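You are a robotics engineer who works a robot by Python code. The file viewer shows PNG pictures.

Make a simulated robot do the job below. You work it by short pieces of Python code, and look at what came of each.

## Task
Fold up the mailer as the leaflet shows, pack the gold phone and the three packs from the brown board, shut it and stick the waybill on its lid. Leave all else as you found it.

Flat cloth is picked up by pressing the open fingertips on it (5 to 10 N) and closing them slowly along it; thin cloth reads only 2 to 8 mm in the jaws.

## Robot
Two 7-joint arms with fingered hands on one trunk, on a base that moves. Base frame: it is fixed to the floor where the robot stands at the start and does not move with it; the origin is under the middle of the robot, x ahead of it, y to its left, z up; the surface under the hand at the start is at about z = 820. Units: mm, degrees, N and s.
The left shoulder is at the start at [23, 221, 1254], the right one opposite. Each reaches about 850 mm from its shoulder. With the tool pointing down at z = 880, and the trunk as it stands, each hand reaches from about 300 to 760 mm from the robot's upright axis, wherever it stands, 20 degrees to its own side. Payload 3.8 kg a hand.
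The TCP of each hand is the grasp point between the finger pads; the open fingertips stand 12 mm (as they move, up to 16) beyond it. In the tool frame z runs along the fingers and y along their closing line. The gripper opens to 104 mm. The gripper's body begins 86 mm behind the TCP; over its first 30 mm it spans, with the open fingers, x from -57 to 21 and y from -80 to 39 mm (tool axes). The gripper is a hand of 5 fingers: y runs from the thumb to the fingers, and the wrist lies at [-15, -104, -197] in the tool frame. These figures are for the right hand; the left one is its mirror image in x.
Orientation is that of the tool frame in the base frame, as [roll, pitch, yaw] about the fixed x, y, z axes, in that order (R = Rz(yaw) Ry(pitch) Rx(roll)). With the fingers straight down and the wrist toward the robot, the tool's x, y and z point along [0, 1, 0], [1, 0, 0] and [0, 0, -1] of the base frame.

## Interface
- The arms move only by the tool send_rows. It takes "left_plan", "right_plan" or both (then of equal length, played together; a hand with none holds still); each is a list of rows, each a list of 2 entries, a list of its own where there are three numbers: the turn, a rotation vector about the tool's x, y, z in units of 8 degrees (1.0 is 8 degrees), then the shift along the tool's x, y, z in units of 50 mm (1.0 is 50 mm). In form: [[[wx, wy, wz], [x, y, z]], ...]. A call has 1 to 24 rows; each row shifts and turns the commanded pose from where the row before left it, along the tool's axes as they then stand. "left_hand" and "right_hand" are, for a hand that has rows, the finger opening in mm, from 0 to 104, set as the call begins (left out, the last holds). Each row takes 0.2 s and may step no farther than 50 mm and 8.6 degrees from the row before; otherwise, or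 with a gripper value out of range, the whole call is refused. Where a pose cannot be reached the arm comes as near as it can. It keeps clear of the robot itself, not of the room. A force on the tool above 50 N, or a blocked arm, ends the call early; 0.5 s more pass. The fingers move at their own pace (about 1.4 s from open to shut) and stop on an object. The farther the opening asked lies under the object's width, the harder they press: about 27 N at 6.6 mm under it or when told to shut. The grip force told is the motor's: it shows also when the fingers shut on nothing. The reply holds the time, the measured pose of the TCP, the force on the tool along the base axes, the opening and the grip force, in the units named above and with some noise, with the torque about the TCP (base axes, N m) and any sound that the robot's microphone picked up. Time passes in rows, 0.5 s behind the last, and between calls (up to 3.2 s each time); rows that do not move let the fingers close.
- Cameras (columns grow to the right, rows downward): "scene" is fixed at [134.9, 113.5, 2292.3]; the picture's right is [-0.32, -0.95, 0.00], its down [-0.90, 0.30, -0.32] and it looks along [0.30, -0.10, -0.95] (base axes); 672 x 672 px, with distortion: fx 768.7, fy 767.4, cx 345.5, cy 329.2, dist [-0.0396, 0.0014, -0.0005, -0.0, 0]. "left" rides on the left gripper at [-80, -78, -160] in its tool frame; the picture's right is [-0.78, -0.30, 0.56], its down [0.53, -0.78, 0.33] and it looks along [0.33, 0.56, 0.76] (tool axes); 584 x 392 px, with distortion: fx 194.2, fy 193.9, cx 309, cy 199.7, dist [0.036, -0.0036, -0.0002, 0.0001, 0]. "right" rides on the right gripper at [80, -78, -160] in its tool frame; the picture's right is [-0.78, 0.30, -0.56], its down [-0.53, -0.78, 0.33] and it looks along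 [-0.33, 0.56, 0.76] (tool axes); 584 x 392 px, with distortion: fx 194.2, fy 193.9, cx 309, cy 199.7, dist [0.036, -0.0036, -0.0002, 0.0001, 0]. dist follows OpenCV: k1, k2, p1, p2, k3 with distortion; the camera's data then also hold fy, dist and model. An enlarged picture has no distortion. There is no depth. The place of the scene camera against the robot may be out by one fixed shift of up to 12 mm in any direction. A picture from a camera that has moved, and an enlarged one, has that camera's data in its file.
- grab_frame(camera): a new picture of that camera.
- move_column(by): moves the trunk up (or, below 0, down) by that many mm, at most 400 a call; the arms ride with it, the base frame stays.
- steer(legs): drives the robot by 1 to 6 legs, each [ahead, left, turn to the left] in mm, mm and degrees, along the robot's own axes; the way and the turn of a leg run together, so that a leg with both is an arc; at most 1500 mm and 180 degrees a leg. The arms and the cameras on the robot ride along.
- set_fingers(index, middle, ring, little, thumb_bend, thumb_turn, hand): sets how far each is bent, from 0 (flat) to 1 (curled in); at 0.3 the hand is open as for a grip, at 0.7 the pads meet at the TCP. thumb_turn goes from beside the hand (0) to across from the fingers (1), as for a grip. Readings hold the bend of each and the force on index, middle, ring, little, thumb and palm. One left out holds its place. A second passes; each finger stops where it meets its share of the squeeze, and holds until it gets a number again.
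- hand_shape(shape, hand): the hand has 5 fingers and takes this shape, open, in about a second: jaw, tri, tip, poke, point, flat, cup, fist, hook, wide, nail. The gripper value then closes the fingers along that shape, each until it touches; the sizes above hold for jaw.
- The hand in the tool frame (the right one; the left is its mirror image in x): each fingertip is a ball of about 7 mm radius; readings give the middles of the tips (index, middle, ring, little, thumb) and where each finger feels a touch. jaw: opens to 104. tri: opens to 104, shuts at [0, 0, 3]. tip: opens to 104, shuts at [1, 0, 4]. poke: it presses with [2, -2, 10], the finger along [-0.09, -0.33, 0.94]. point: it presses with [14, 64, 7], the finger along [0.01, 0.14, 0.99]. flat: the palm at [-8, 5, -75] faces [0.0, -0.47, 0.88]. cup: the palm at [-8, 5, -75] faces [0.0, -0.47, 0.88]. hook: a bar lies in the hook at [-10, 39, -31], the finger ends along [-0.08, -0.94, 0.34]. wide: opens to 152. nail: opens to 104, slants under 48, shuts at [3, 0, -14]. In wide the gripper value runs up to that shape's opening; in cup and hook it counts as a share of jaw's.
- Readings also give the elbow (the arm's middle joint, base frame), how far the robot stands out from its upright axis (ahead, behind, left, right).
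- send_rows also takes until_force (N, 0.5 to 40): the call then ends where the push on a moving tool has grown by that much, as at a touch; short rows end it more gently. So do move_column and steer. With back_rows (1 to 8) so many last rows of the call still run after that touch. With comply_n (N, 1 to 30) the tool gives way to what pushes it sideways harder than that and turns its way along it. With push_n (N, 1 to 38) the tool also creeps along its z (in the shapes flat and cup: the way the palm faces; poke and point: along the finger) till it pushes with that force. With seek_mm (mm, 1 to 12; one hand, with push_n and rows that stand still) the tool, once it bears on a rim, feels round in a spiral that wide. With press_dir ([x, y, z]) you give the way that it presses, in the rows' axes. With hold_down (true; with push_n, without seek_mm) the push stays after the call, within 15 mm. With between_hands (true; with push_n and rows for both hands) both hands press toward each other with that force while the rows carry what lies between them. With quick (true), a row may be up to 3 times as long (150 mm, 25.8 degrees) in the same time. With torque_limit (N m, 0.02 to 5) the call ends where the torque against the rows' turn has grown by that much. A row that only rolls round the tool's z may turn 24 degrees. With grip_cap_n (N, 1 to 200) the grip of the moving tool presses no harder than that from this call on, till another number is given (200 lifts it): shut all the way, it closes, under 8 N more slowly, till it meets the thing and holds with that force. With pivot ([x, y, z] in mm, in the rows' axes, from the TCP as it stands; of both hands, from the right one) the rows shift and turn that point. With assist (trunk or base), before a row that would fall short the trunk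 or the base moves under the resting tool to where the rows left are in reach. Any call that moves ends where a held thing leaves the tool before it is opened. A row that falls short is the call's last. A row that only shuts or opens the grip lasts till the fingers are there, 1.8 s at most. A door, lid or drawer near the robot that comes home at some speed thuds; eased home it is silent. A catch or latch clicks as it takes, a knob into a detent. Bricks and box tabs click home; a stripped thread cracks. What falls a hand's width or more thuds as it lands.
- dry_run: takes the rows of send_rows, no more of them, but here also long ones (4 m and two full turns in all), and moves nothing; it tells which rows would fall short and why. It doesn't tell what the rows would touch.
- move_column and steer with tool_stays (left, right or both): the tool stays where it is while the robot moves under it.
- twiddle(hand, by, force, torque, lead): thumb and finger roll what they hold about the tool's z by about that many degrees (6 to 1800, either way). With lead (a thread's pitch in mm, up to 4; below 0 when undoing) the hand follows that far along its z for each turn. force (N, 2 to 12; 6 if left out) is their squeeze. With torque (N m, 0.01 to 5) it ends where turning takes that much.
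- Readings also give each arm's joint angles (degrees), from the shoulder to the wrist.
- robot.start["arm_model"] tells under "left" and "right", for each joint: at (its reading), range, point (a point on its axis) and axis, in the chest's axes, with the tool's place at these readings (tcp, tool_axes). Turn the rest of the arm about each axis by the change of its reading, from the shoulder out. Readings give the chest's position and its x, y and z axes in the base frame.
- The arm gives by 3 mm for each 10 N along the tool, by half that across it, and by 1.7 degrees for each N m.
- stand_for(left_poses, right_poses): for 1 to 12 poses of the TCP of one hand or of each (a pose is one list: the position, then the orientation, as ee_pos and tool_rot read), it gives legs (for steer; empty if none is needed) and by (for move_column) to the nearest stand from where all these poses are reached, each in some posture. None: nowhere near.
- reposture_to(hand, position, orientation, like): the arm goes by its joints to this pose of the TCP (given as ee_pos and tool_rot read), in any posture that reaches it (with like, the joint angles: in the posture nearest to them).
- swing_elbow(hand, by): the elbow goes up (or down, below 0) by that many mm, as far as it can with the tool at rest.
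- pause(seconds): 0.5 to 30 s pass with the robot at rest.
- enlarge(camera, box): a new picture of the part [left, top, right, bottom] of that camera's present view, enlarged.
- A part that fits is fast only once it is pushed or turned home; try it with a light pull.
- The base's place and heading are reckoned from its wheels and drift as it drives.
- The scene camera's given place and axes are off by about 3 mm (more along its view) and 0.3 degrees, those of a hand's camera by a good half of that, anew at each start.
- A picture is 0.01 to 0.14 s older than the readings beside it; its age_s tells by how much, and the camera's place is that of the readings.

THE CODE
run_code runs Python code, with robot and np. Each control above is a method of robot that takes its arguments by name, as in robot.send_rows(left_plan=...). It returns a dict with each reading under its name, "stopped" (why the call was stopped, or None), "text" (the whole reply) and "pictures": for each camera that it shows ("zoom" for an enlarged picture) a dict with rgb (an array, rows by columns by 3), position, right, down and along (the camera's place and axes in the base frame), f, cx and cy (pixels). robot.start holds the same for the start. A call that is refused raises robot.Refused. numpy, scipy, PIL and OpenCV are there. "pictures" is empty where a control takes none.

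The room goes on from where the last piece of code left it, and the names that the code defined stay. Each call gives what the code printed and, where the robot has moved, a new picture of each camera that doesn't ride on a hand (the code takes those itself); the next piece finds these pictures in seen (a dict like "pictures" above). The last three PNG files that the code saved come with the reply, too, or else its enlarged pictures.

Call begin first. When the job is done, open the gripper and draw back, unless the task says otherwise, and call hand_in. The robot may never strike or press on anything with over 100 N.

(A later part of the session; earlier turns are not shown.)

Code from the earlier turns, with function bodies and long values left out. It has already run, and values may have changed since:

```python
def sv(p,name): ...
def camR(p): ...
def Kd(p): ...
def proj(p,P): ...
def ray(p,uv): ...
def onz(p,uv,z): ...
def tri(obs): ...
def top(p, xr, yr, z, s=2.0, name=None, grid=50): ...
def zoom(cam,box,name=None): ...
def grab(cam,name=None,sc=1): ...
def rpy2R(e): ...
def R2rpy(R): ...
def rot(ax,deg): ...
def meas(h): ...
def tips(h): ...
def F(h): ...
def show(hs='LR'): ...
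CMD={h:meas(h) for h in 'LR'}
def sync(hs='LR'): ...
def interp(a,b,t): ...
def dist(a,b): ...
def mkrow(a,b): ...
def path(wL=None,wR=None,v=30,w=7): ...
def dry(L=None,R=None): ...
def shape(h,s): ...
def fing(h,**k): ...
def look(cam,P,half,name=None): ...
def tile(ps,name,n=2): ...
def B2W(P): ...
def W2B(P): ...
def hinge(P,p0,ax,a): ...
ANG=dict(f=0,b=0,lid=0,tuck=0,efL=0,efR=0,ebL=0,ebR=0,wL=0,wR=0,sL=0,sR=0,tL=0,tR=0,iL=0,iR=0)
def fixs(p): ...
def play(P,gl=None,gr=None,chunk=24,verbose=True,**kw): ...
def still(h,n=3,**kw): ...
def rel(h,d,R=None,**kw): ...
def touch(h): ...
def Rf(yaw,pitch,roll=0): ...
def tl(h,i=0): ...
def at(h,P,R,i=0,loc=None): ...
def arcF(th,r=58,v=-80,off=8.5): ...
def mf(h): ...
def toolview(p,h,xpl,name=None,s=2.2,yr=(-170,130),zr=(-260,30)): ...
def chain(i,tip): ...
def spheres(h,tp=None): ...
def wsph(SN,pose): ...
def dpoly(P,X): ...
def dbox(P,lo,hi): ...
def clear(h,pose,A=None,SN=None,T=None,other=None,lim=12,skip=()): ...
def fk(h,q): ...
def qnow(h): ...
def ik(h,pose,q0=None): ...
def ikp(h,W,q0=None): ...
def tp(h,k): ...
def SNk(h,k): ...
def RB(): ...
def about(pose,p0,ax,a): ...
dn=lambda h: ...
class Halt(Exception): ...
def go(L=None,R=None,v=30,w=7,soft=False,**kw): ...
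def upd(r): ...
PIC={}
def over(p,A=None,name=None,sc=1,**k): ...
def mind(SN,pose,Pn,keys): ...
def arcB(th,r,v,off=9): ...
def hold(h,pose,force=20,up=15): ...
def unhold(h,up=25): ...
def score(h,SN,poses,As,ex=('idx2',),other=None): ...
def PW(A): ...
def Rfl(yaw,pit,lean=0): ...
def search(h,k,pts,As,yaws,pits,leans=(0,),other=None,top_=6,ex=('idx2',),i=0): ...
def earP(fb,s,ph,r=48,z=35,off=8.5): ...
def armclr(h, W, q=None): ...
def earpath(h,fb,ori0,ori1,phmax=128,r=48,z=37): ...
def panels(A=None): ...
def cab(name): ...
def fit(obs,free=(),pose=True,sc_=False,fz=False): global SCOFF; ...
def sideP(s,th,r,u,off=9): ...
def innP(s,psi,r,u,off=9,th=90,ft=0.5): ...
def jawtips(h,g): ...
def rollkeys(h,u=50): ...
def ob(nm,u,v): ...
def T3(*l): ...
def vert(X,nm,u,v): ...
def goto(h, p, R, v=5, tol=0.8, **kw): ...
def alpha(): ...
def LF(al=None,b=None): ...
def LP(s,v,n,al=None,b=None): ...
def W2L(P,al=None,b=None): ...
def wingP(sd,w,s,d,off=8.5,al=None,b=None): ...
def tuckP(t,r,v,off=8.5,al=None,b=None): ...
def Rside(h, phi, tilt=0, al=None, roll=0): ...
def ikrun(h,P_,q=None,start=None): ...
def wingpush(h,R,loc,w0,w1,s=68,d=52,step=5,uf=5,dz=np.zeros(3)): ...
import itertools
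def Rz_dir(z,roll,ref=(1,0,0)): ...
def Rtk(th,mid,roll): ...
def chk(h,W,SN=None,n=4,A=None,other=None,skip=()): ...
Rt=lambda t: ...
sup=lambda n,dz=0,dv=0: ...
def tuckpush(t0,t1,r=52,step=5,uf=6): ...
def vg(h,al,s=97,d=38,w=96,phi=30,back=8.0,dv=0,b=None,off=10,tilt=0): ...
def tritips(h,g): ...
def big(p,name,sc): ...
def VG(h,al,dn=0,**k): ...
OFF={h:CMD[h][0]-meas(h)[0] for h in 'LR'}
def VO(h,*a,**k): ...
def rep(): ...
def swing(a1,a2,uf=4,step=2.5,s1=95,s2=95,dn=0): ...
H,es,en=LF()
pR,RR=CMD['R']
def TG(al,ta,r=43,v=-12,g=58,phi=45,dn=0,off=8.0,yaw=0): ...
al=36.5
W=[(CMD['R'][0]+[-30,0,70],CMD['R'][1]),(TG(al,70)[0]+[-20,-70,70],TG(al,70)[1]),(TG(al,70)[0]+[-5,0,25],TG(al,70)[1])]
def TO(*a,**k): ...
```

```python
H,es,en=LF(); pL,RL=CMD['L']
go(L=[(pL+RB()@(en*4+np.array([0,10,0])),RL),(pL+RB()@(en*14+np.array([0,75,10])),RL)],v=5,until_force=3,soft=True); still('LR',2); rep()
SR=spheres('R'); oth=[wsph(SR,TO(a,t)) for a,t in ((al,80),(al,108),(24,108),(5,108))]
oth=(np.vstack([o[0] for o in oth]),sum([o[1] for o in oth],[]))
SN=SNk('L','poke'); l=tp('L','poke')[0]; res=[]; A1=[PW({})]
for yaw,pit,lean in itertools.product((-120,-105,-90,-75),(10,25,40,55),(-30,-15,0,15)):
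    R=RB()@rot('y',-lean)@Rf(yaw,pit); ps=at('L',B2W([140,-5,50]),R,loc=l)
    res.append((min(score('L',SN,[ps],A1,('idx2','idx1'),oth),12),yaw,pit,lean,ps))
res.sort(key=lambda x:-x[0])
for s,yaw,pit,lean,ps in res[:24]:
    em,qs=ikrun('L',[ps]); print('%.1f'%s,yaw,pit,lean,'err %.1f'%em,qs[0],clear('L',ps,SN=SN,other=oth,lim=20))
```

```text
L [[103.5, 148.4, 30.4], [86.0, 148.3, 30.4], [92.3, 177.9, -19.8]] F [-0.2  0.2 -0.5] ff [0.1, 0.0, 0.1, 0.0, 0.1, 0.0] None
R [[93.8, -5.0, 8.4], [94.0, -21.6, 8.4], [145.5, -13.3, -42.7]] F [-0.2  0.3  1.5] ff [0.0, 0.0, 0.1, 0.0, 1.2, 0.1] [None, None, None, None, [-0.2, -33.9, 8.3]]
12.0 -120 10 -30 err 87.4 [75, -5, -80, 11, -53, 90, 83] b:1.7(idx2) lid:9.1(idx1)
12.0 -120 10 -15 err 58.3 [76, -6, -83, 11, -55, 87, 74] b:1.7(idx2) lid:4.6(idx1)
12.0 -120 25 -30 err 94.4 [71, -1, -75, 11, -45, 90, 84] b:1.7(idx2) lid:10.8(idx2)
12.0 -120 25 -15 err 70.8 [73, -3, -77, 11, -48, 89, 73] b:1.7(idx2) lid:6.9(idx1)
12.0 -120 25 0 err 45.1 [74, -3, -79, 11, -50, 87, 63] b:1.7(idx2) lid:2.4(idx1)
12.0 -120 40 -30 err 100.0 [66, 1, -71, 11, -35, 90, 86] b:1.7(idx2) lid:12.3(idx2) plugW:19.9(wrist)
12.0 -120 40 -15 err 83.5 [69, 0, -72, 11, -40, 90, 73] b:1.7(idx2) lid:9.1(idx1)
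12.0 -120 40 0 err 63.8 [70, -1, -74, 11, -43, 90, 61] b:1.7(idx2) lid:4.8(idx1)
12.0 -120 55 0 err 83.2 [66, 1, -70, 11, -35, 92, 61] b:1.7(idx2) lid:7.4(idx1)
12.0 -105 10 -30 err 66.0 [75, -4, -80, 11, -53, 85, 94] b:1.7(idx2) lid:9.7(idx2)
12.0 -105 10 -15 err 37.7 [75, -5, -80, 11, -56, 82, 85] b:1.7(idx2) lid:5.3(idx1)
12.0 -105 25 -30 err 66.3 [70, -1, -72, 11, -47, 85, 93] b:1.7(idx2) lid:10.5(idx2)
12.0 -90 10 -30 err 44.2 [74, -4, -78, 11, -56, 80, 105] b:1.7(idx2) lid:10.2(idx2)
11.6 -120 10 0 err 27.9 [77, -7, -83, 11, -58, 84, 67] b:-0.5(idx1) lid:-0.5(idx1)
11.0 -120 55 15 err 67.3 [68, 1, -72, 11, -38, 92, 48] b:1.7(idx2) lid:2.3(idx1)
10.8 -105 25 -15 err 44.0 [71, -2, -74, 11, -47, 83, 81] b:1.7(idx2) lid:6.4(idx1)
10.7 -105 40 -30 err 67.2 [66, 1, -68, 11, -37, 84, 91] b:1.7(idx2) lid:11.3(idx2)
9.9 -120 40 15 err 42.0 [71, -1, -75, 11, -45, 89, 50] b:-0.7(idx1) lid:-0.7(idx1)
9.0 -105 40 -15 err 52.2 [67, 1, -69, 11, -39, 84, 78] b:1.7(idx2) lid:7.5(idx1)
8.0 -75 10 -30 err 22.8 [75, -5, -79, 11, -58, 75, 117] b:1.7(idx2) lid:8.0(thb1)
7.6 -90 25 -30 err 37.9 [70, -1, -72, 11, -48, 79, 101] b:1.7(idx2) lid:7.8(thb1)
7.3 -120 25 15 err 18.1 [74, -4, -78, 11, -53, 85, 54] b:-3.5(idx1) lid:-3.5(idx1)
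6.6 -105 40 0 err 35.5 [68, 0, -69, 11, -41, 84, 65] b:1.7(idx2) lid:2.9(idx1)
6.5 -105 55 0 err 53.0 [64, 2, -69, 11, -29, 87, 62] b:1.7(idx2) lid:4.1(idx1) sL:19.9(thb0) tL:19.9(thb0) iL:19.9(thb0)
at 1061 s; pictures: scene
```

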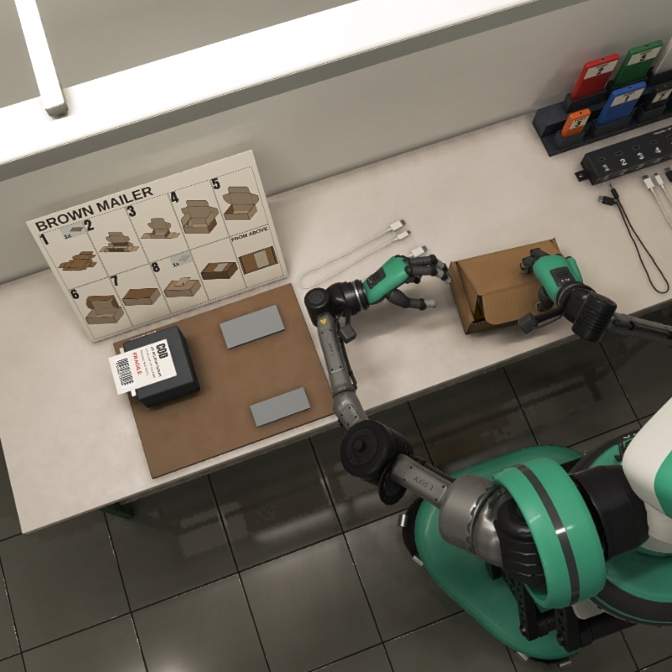

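```python
res=[]
for k in ('poke','point'):
  SN=SNk('L',k); l=tp('L',k)[0]
  for yaw,pit,lean,v_ in itertools.product((-100,-90,-75,-60),(-10,5,20,35),(-30,-15,0),(0,)):
    R=RB()@rot('y',-lean)@Rf(yaw,pit); ps=at('L',B2W([140,v_,55]),R,loc=l)
    res.append((min(score('L',SN,[ps],A1,('idx2','idx1'),oth),10),k,yaw,pit,lean,ps,SN))
res.sort(key=lambda x:-x[0]); n=0
for s,k,yaw,pit,lean,ps,SN in res[:50]:
    em,qs=ikrun('L',[ps])
    if em<25: print('%.1f'%s,k,yaw,pit,lean,'err %.1f'%em,qs[0],clear('L',ps,SN=SN,other=oth,lim=20))
```

```text
10.0 poke -100 -10 0 err 0.0 [79, -2, -86, 30, -74, 72, 101] b:-0.3(idx1) lid:-0.3(idx1)
10.0 poke -90 -10 -15 err 21.1 [79, -11, -87, 11, -69, 78, 105] b:1.9(idx2) lid:5.1(idx1)
10.0 poke -90 -10 0 err 0.0 [78, 4, -87, 40, -77, 67, 115] b:1.2(idx1) lid:1.2(idx1)
10.0 poke -90 5 -15 err 15.8 [76, -6, -80, 11, -60, 78, 99] b:1.9(idx2) lid:5.2(idx2)
10.0 poke -75 -10 -15 err 10.2 [79, -11, -89, 11, -68, 75, 119] b:1.9(idx2) lid:6.8(idx2)
10.0 poke -60 -10 -15 err 0.1 [80, -9, -89, 15, -73, 71, 137] b:1.9(idx2) lid:8.2(idx2)
10.0 poke -60 5 -30 err 9.4 [77, -7, -85, 11, -63, 73, 133] b:1.9(idx2) lid:9.1(idx2)
10.0 point -100 -10 0 err 0.2 [80, -5, -86, 13, -71, 78, 88] b:1.9(idx2) lid:3.4(idx1)
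10.0 point -90 -10 -15 err 22.0 [80, -5, -86, 11, -68, 81, 100] b:1.9(idx2) lid:6.6(idx2)
10.0 point -75 -10 -15 err 0.8 [80, -4, -86, 12, -70, 80, 115] b:1.9(idx2) lid:6.6(idx2)
10.0 point -60 -10 -30 err 16.3 [81, -5, -89, 11, -69, 84, 134] b:1.9(idx2) lid:9.0(idx2)
8.9 point -60 -10 -15 err 0.0 [80, 14, -89, 48, -77, 70, 147] b:1.9(idx2) lid:6.6(idx2)
8.7 point -90 -10 0 err 0.0 [79, 11, -85, 42, -76, 70, 110] b:1.9(idx2) lid:3.4(idx1)
8.6 poke -100 5 0 err 0.0 [75, -1, -79, 23, -64, 75, 88] b:0.6(idx1) lid:0.6(idx1)
8.3 poke -75 5 -15 err 0.0 [75, 2, -81, 26, -64, 69, 118] b:1.9(idx2) lid:6.0(idx2)
7.0 point -90 5 -15 err 19.8 [76, 0, -80, 11, -60, 80, 94] b:1.9(idx2) lid:6.6(idx2)
6.6 point -100 5 0 err 9.2 [77, -1, -80, 11, -61, 78, 78] b:1.9(idx2) lid:4.0(idx1)
6.2 poke -60 5 -15 err 0.0 [76, 13, -86, 50, -72, 55, 145] b:1.9(idx2) lid:6.2(thb1)
6.2 point -75 5 -30 err 19.3 [76, 0, -81, 11, -61, 82, 115] b:1.9(idx2) lid:6.2(thb1)
6.0 poke -90 5 0 err 0.0 [73, 10, -79, 43, -67, 64, 104] b:1.3(idx1) lid:1.3(idx1)
5.9 poke -75 -10 0 err 0.0 [78, 10, -89, 51, -82, 59, 136] b:1.9(idx2) lid:3.5(idx1) other:5.9(cam-idx0)
5.8 poke -75 20 -30 err 12.6 [73, -2, -75, 11, -53, 75, 113] b:1.9(idx2) lid:5.8(thb1)
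5.3 poke -90 20 -15 err 14.4 [73, -2, -74, 11, -51, 78, 92] b:1.9(idx2) lid:5.2(idx2)
4.8 poke -100 20 0 err 6.6 [73, -3, -74, 11, -53, 80, 75] b:1.5(idx1) lid:1.5(idx1)
4.6 point -100 20 0 err 23.3 [72, 2, -75, 11, -52, 79, 70] b:1.9(idx2) lid:4.7(idx1) sL:17.7(thb0) tL:18.2(thb0) iL:18.2(thb0) wL:19.5(thb0)
at 1061 s; pictures: none, as the robot has not moved
```

```python
Rbs=RB()@rot('y',6)@Rf(-85,-10); SN=SNk('L','poke'); lL=tp('L','poke')[0]
bs=lambda u,v=3,z=55: at('L',B2W([u,v,z]),Rbs,loc=lL)
rel('L',[0,30,50],v=20); shape('L','poke')
W=[(B2W([110,170,150]),Rbs),bs(150,70,100),bs(149,3,70),bs(147)]
print(chk('L',W,SN=SN,other=oth),dry(L=W),ikrun('L',W))
```

```text
['b:9.6(idx2)', 'b:8.9(idx2)'] every row is in reach
left fingertips at the last pose, as now bent (base frame): [[661.0, -400.0, 877.0], [676.0, -404.0, 921.0], [693.0, -402.0, 930.0], [706.0, -400.0, 932.0], [657.0, -407.0, 919.0]] (np.float64(0.9615983177812736), [[81, 32, -77, 63, -76, 83, 120], [81, 8, -79, 36, -78, 78, 115], [80, -10, -80, 14, -78, 76, 109], [79, -10, -81, 12, -77, 74, 107]])
at 1064 s; pictures: scene
```

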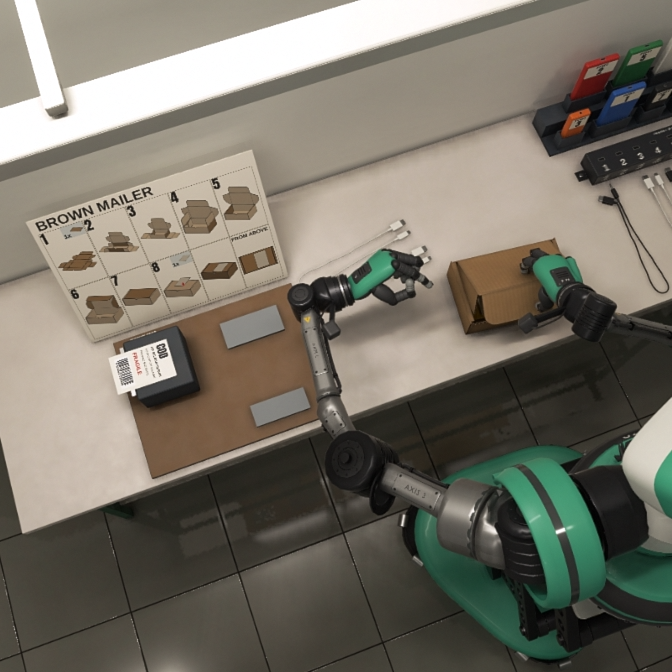

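```python
go(L=W[:2],v=25,w=6); go(L=W[2:],v=8,until_force=3,soft=True); still('L',2); show('L'); print(W2B(tips('L')[0]))
go(L=(CMD['L'][0]+B2W([139,3,55])-tips('L')[0],Rbs),v=2,until_force=1.5,soft=True); still('LR',2); print(W2B(tips('L')[0]),mf('L'),touch('L'),'R',mf('R'),touch('R'))
over(zoom('scene',[410,180,610,380]),{'tuck':78},'s.png',1.5)
over(grab('left'),{'tuck':78},'l.png',2); over(grab('right'),{'tuck':78},'r.png',2)
```

```text
L p [ 662.5 -399.   880.6] rpy [-169.3    5.8    0.3] F [0.3 1.7 0.1] gap 0.1 ff [0.1, 0.0, 0.1, 0.0, 0.0, 0.1] q [78, -10, -80, 13, -78, 74, 108]
[146.6   2.   54.9]
  >> stopped in row 4 (left hand): the force on the tool changed by as much as was asked; the commanded pose now lies on the row's line, as far along as the tool got
[142.3   3.4  54.7] [-0.1 -0.1 -0.2] None R [-1.   0.3  1.1] [None, None, None, None, [-0.3, -34.1, 9.1]]
at 1075 s; pictures: scene, s.png, l.png, r.png
```

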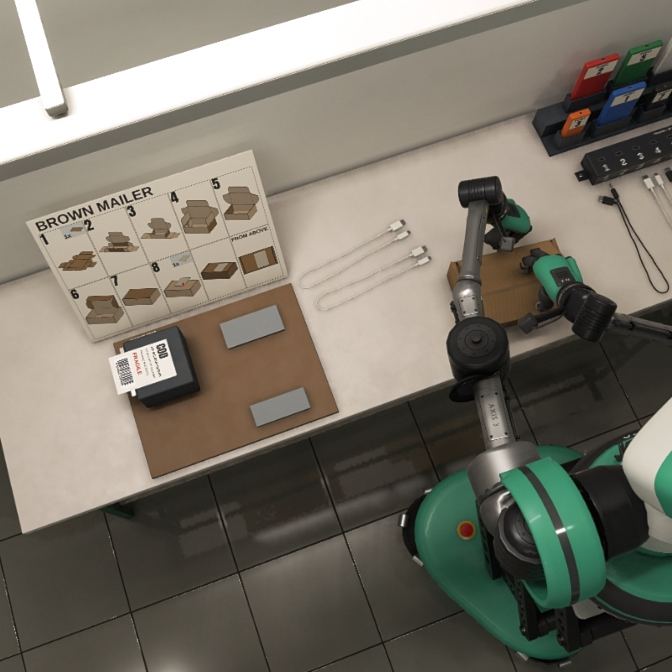

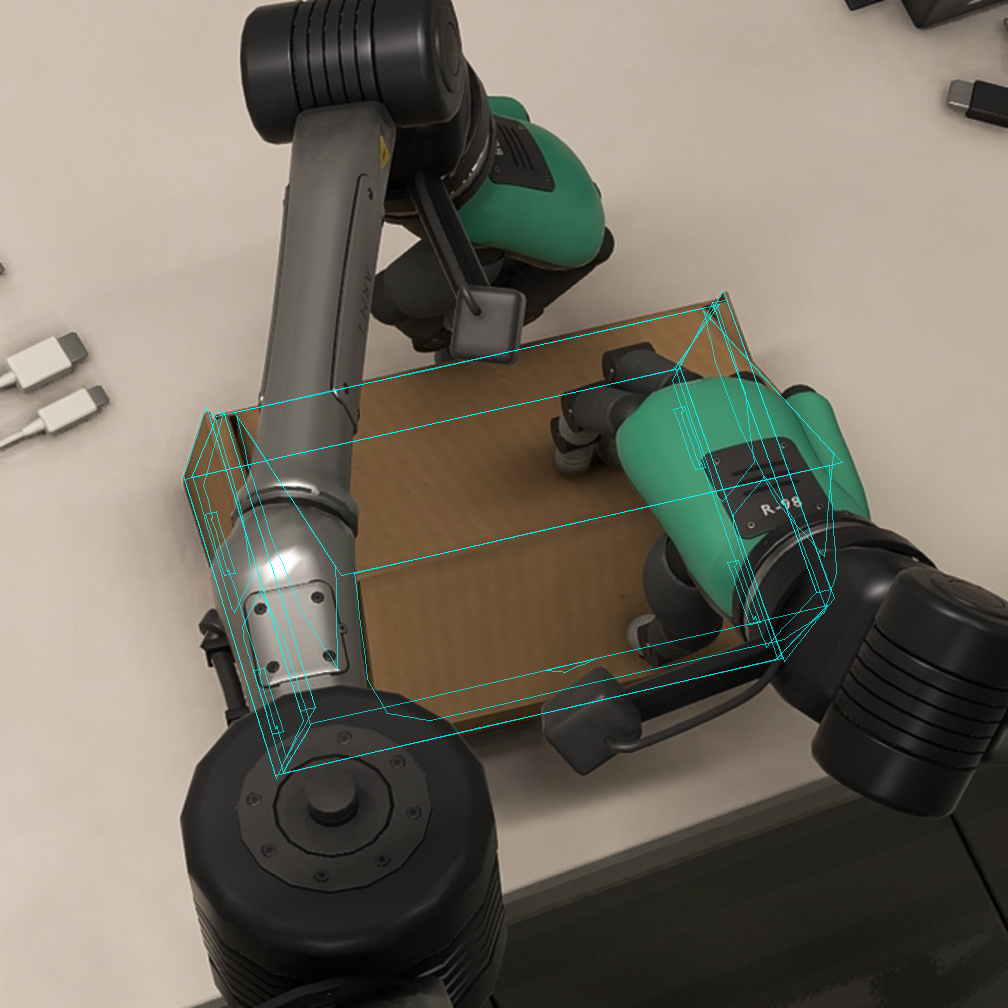

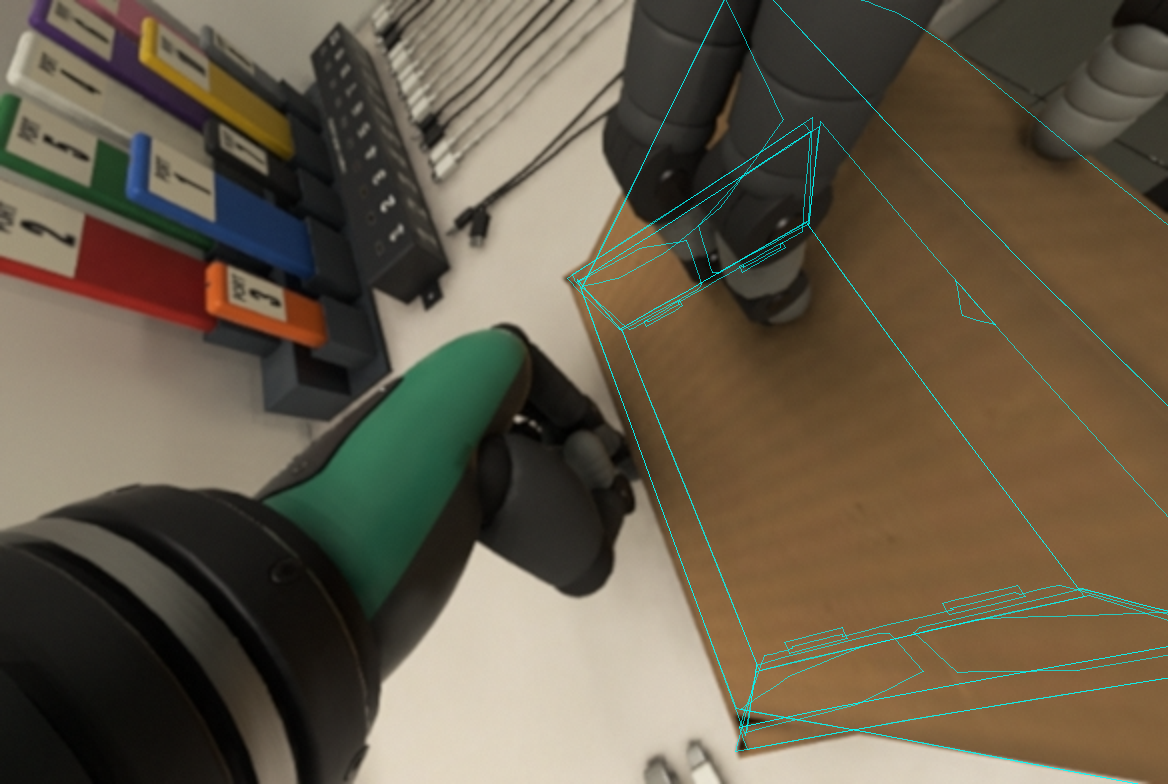

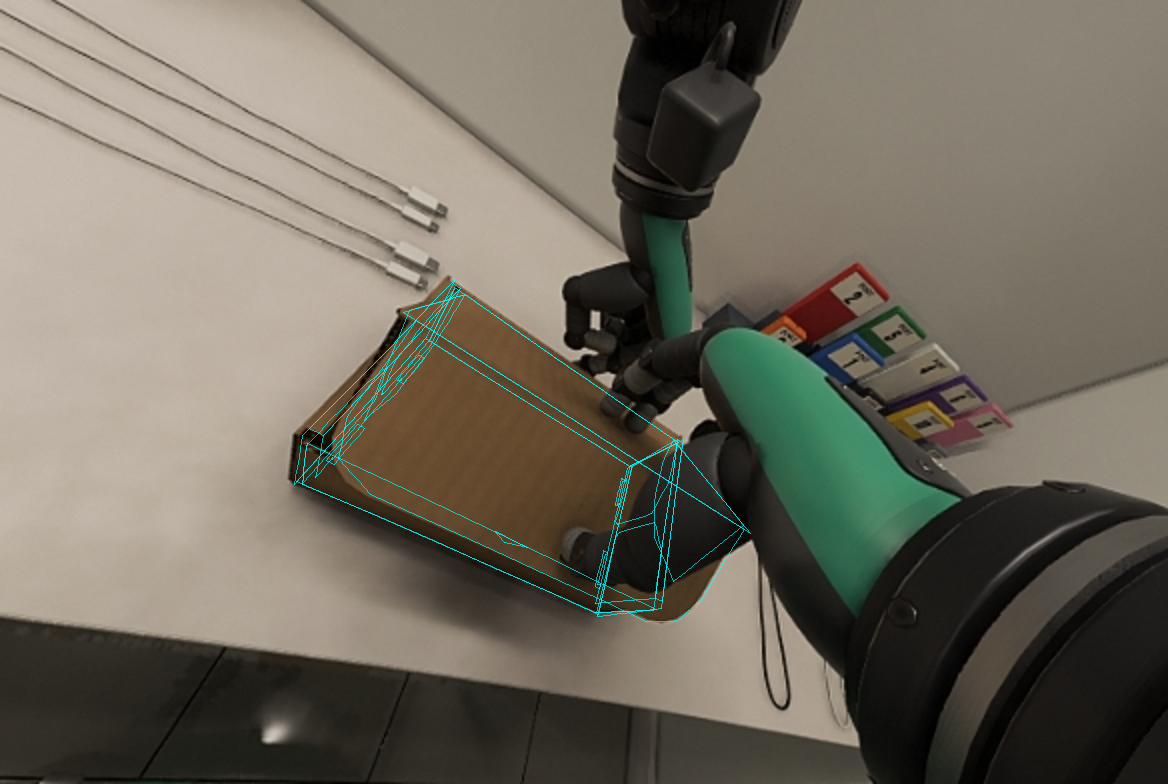

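```python
rel('L',[-2,0,0],v=2,until_force=3,soft=True)
go(R=[TO(35.5,t) for t in (85,90,95)],v=4,until_force=6,soft=True); still('LR',2); print(mf('L'),touch('L'),'R',mf('R'),touch('R'))
go(R=[TO(35.5,t,dn=0.7) for t in (100,105,110)],v=4,until_force=5,soft=True); still('LR',2); print(W2B(tips('L')[0]),mf('L'),touch('L'),'R',mf('R'),touch('R'))
ANG['lid']=180-ANG['b']-35.5; ANG['tuck']=108; print(W2L(tips('R'))[[0,1,4]])
over(zoom('scene',[410,180,610,380]),None,'s.png',1.5)
big(look('right',B2W([10,30,80]),110),'r0',2); over(PIC['r0'][0],None,'r.png',2)
```

```text
[2.3 0.1 0.5] [[-9.5, 6.6, -13.3], None, None, None, None] R [-0.6 -0.2  2.9] [[8.8, 31.0, 9.5], [-6.1, 32.3, 11.1], None, None, [-0.7, -31.4, 7.5]]
[138.8   0.3  56.8] [ 2.4 -0.1 -0.4] [[-7.8, -0.9, 1.4], None, None, None, None] R [-3.   0.1  2. ] [None, None, None, None, [-0.1, -33.8, 6.1]]
[[ 72.4  -3.4   7.6]
 [ 74.2 -20.6   8.1]
 [126.8 -12.9 -43.6]]
at 1080 s; pictures: scene, s.png, r0.png, r.png
```

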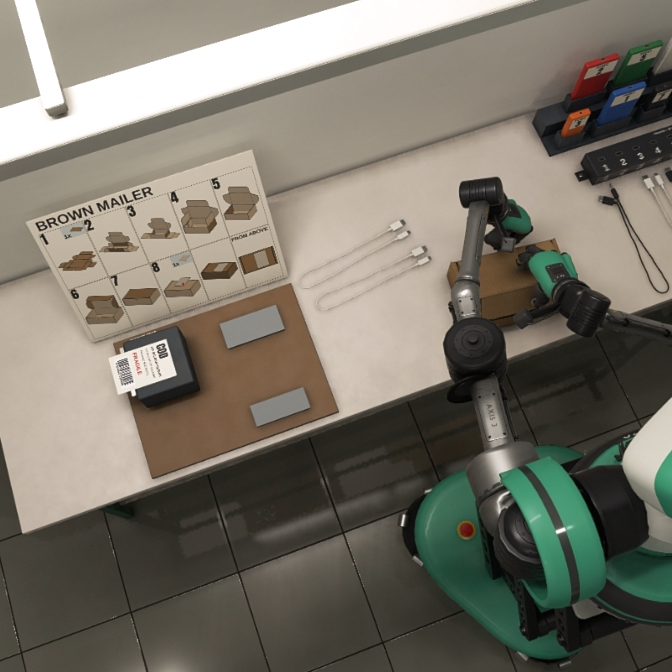

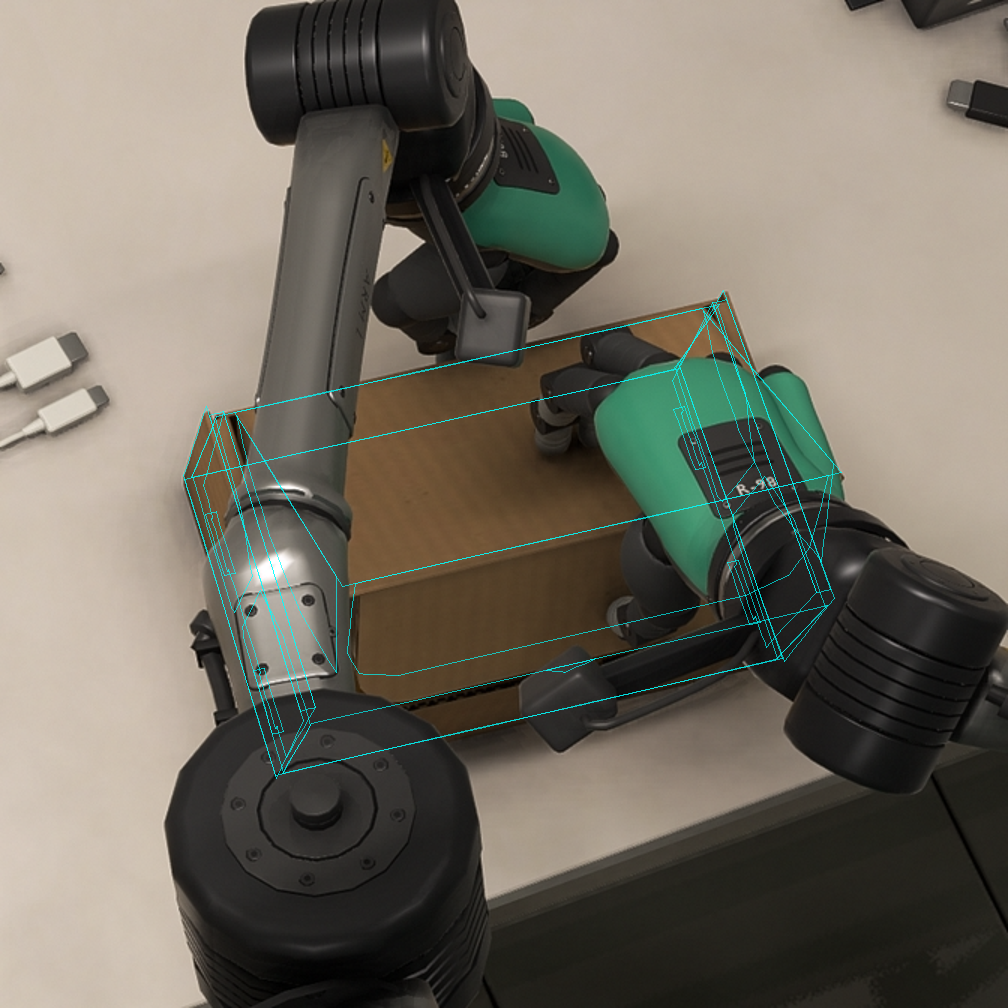

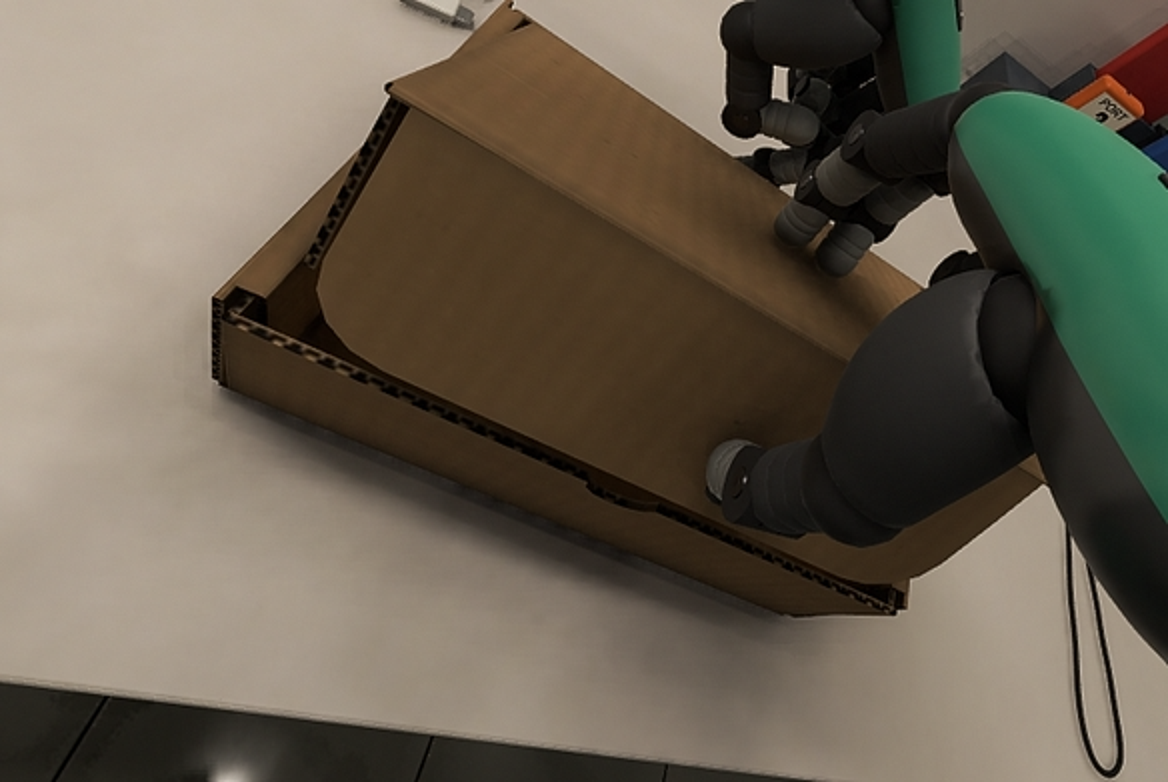

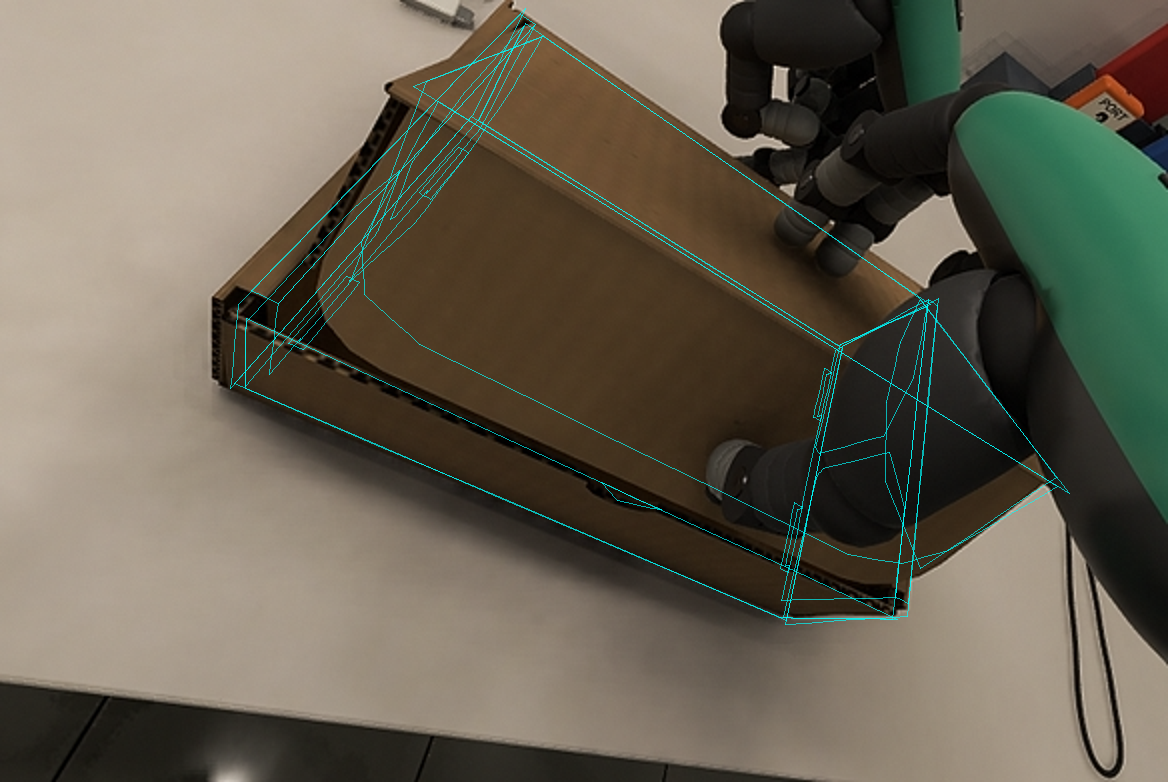

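```python
go(R=[TO(35,t,dn=1.2,r=42) for t in (113,116)],v=3,until_force=5,soft=True); still('LR',2); print(mf('L'),'R',mf('R'),touch('R'))
go(R=[TO(a,117,dn=1.2,r=42) for a in (33,31)],v=3,until_force=3,soft=True); still('LR',2); print(mf('L'),'R',mf('R'),touch('R'),W2B(tips('R')[4]))
ANG['lid']=180-ANG['b']-31.5; ANG['tuck']=106
over(zoom('scene',[470,260,590,380]),None,'s.png',1.5)
big(look('right',B2W([10,30,80]),110),'r0',2)
```

```text
>> stopped in row 2 (right hand): the held thing left the tool; the commanded pose is now the measured one
[ 3.5 -0.7 -1. ] R [-3.3 -0.3  1.4] [None, None, None, None, [0.9, -31.7, 5.4]]
[ 3.4 -1.  -0.6] R [-2.8  0.2  2.3] [None, None, None, None, [-0.2, -30.7, 5.7]] [  7.  -13.7  97.5]
at 1083 s; pictures: scene, s.png, r0.png
```

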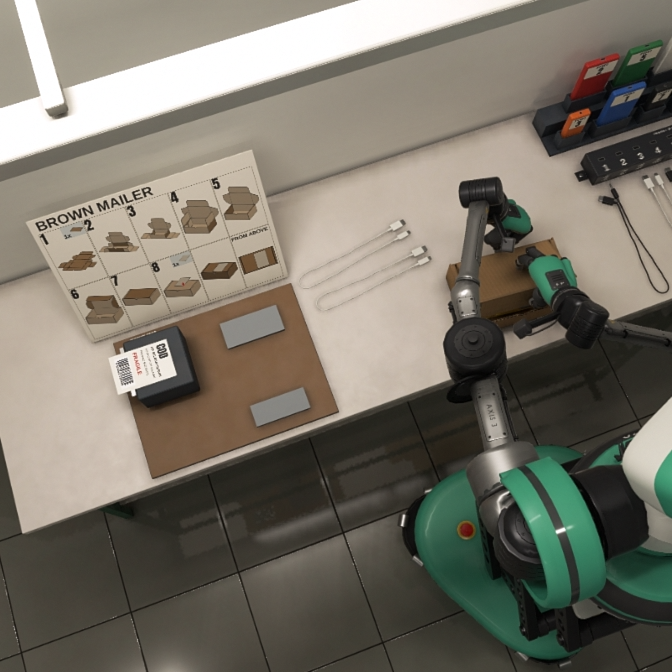

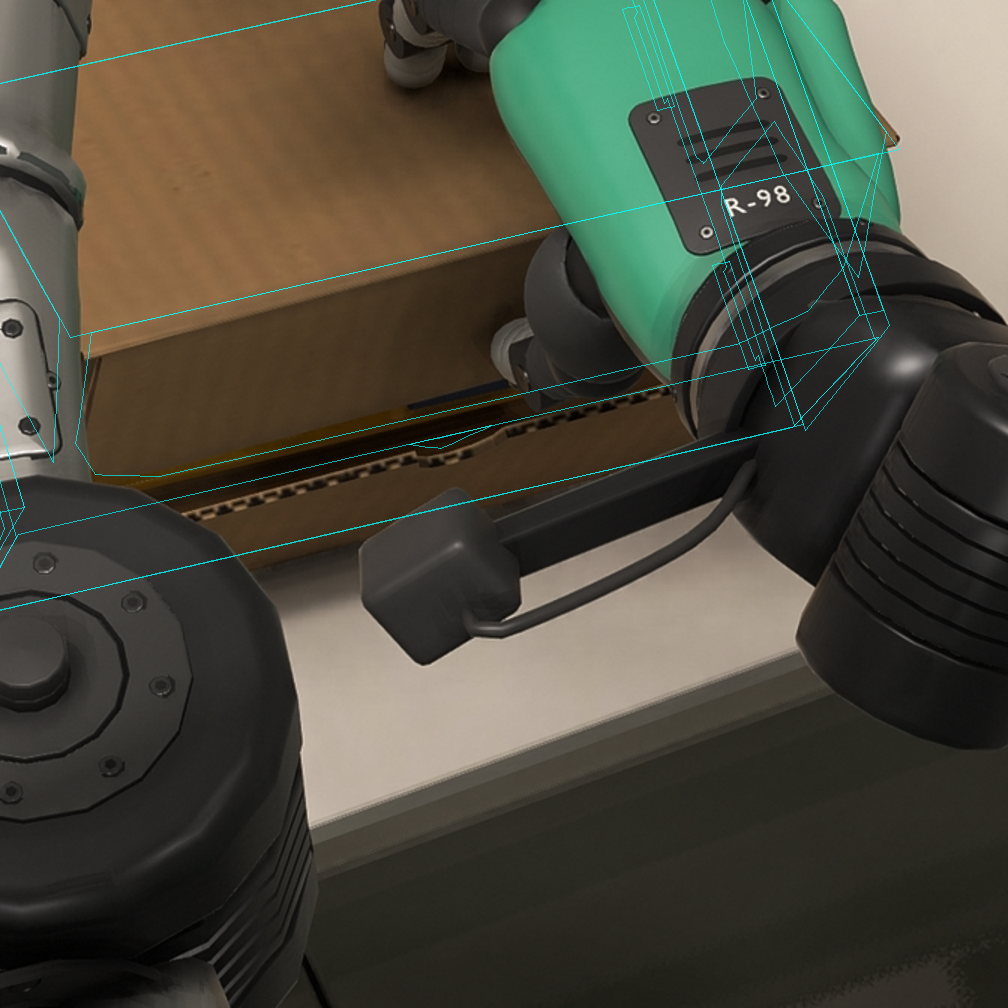

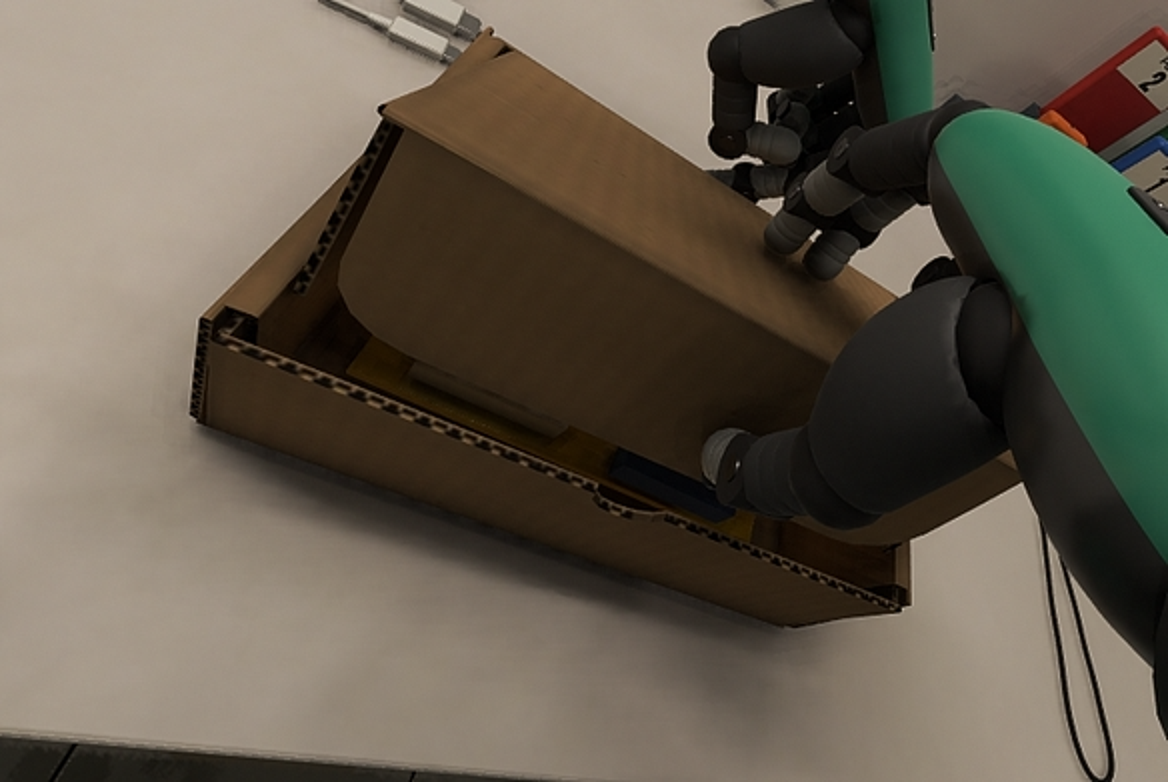

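```python
go(R=[TO(a,t,dn=1.0,r=42) for a,t in ((29,116),(27,115),(25,114),(23.5,113))],v=3,until_force=3,soft=True); still('LR',2); print(mf('L'),'R',mf('R'),touch('R'),W2B(tips('R')[4]))
ANG['lid']=180-ANG['b']-24; ANG['tuck']=106
over(zoom('scene',[470,260,590,380]),None,'s.png',1.5)
big(look('right',B2W([10,30,70]),110),'r0',2)
```

```text
[1.8 0.1 0.1] R [-1.7 -0.   1.7] [None, None, [-26.2, -7.3, -31.7], None, [0.4, -31.7, 6.1]] [ -0.8 -13.1  81. ]
at 1086 s; pictures: scene, s.png, r0.png
```

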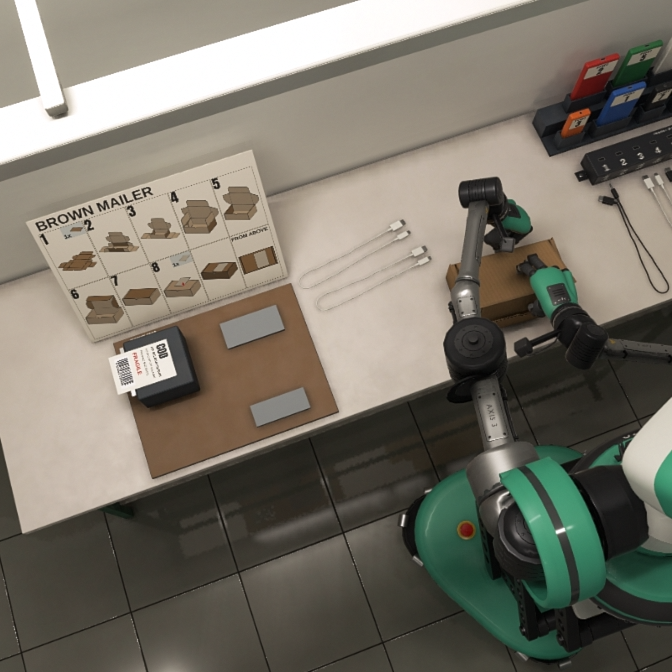

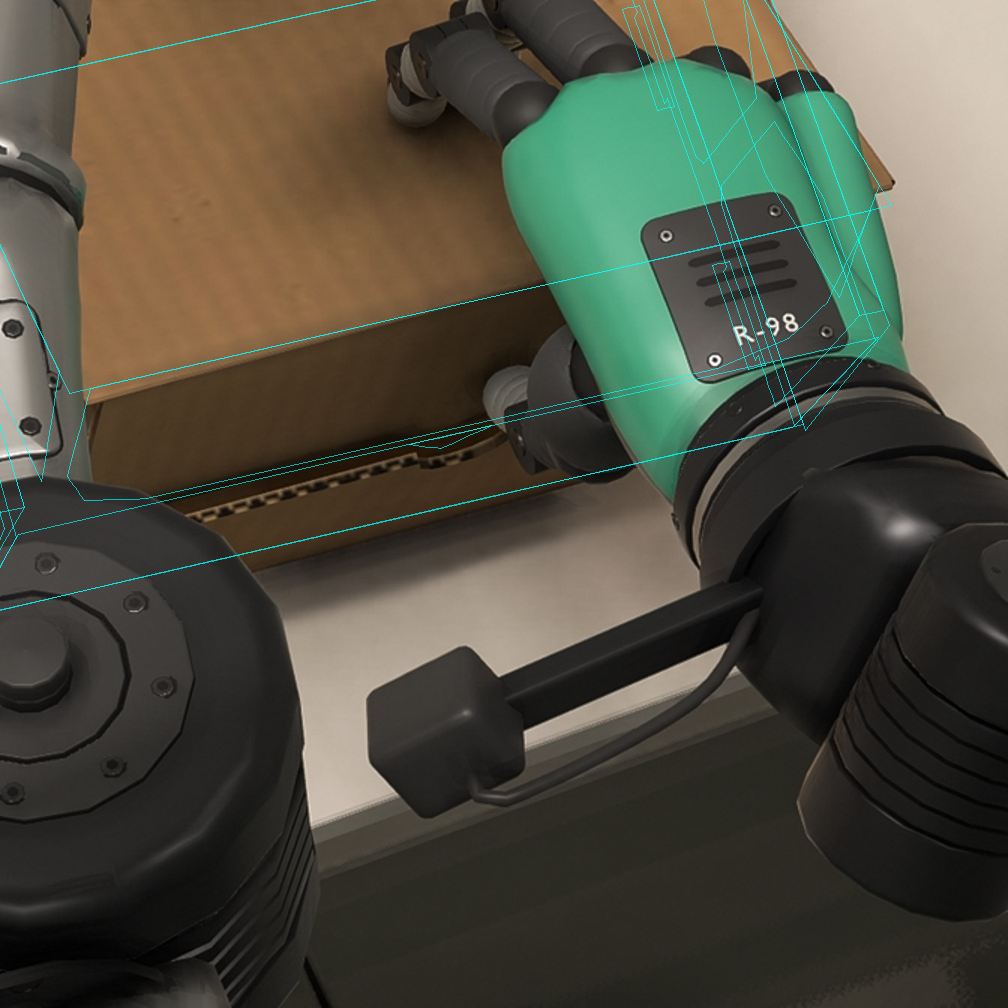

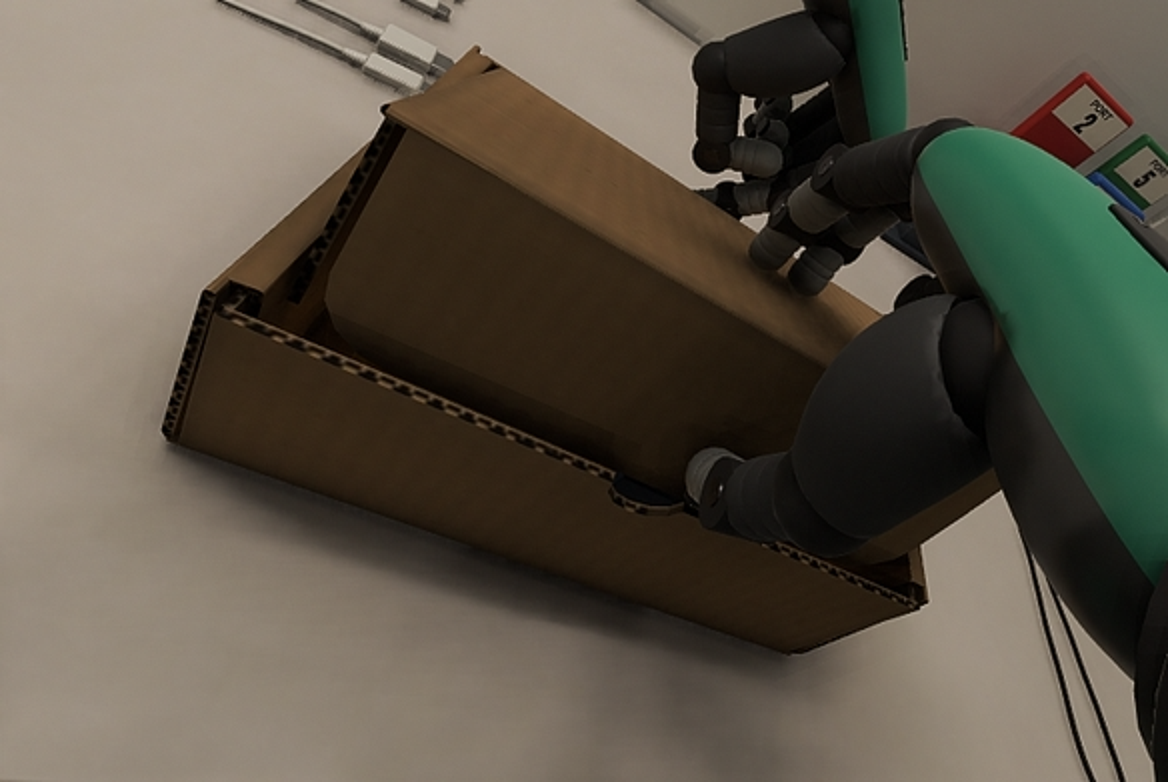

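```python
T=tips('R'); print(W2L(T,24).round(1))
lm=(tl('R',0)+tl('R',1))/2; print(lm)
def FP(al,s,pit,n=7.5,v=-12):
    R=RB()@Rf(0,pit); return (LP(s,v,n,al)-R@lm+OFF['R'],R)
print(dist(CMD['R'],FP(23.5,W2L(T[:2].mean(0),23.5)[0][0],21.5)))
s0=W2L(T[:2].mean(0),23.5)[0][0]
W=[(23,s0+6,20),(22.5,s0+13,17),(21,s0+19,12),(18,s0+22,7),(15,s0+23,3)]
for a,s_,pt in W: print(W2B((FP(a,s_,pt)[0]+FP(a,s_,pt)[1]@tl('R',4))),clear('R',FP(a,s_,pt),A={'lid':180-ANG['b']-a,'tuck':102 if a>20 else 98},lim=10))
go(R=[FP(*w) for w in W[:3]],v=3,w=2,until_force=4,soft=True); still('LR',2); print(mf('L'),'R',mf('R'),touch('R'))
big(look('right',B2W([10,30,70]),110),'r0',2)
```

```text
[[ 69.8  -3.7   8.9]
 [ 69.6 -21.3   9.4]
 [141.9 -37.5  18.8]
 [148.  -50.   23.3]
 [123.3 -13.1 -42.8]]
[ 0.8 36.   4. ]
(np.float64(2.789046384281123), np.float64(7.416596398248209e-15))
[ -9.1 -13.2  83.2] lid:-0.9(idx2) tuck:3.1(thb2) f:5.5(thb2)
[-17.  -13.2  89. ] lid:-0.9(idx2)
[-25.  -13.2  95.6] lid:-0.8(idx2)
[-30.7 -13.2  98.7] lid:-0.7(idx2)
[-33.7 -13.2  99.7] lid:-0.7(idx2)
[-0.3  0.1 -0.2] R [ 1.6 -0.4  2.1] [None, [-9.2, 34.8, 12.6], None, None, None]
at 1089 s; pictures: scene, r0.png
```

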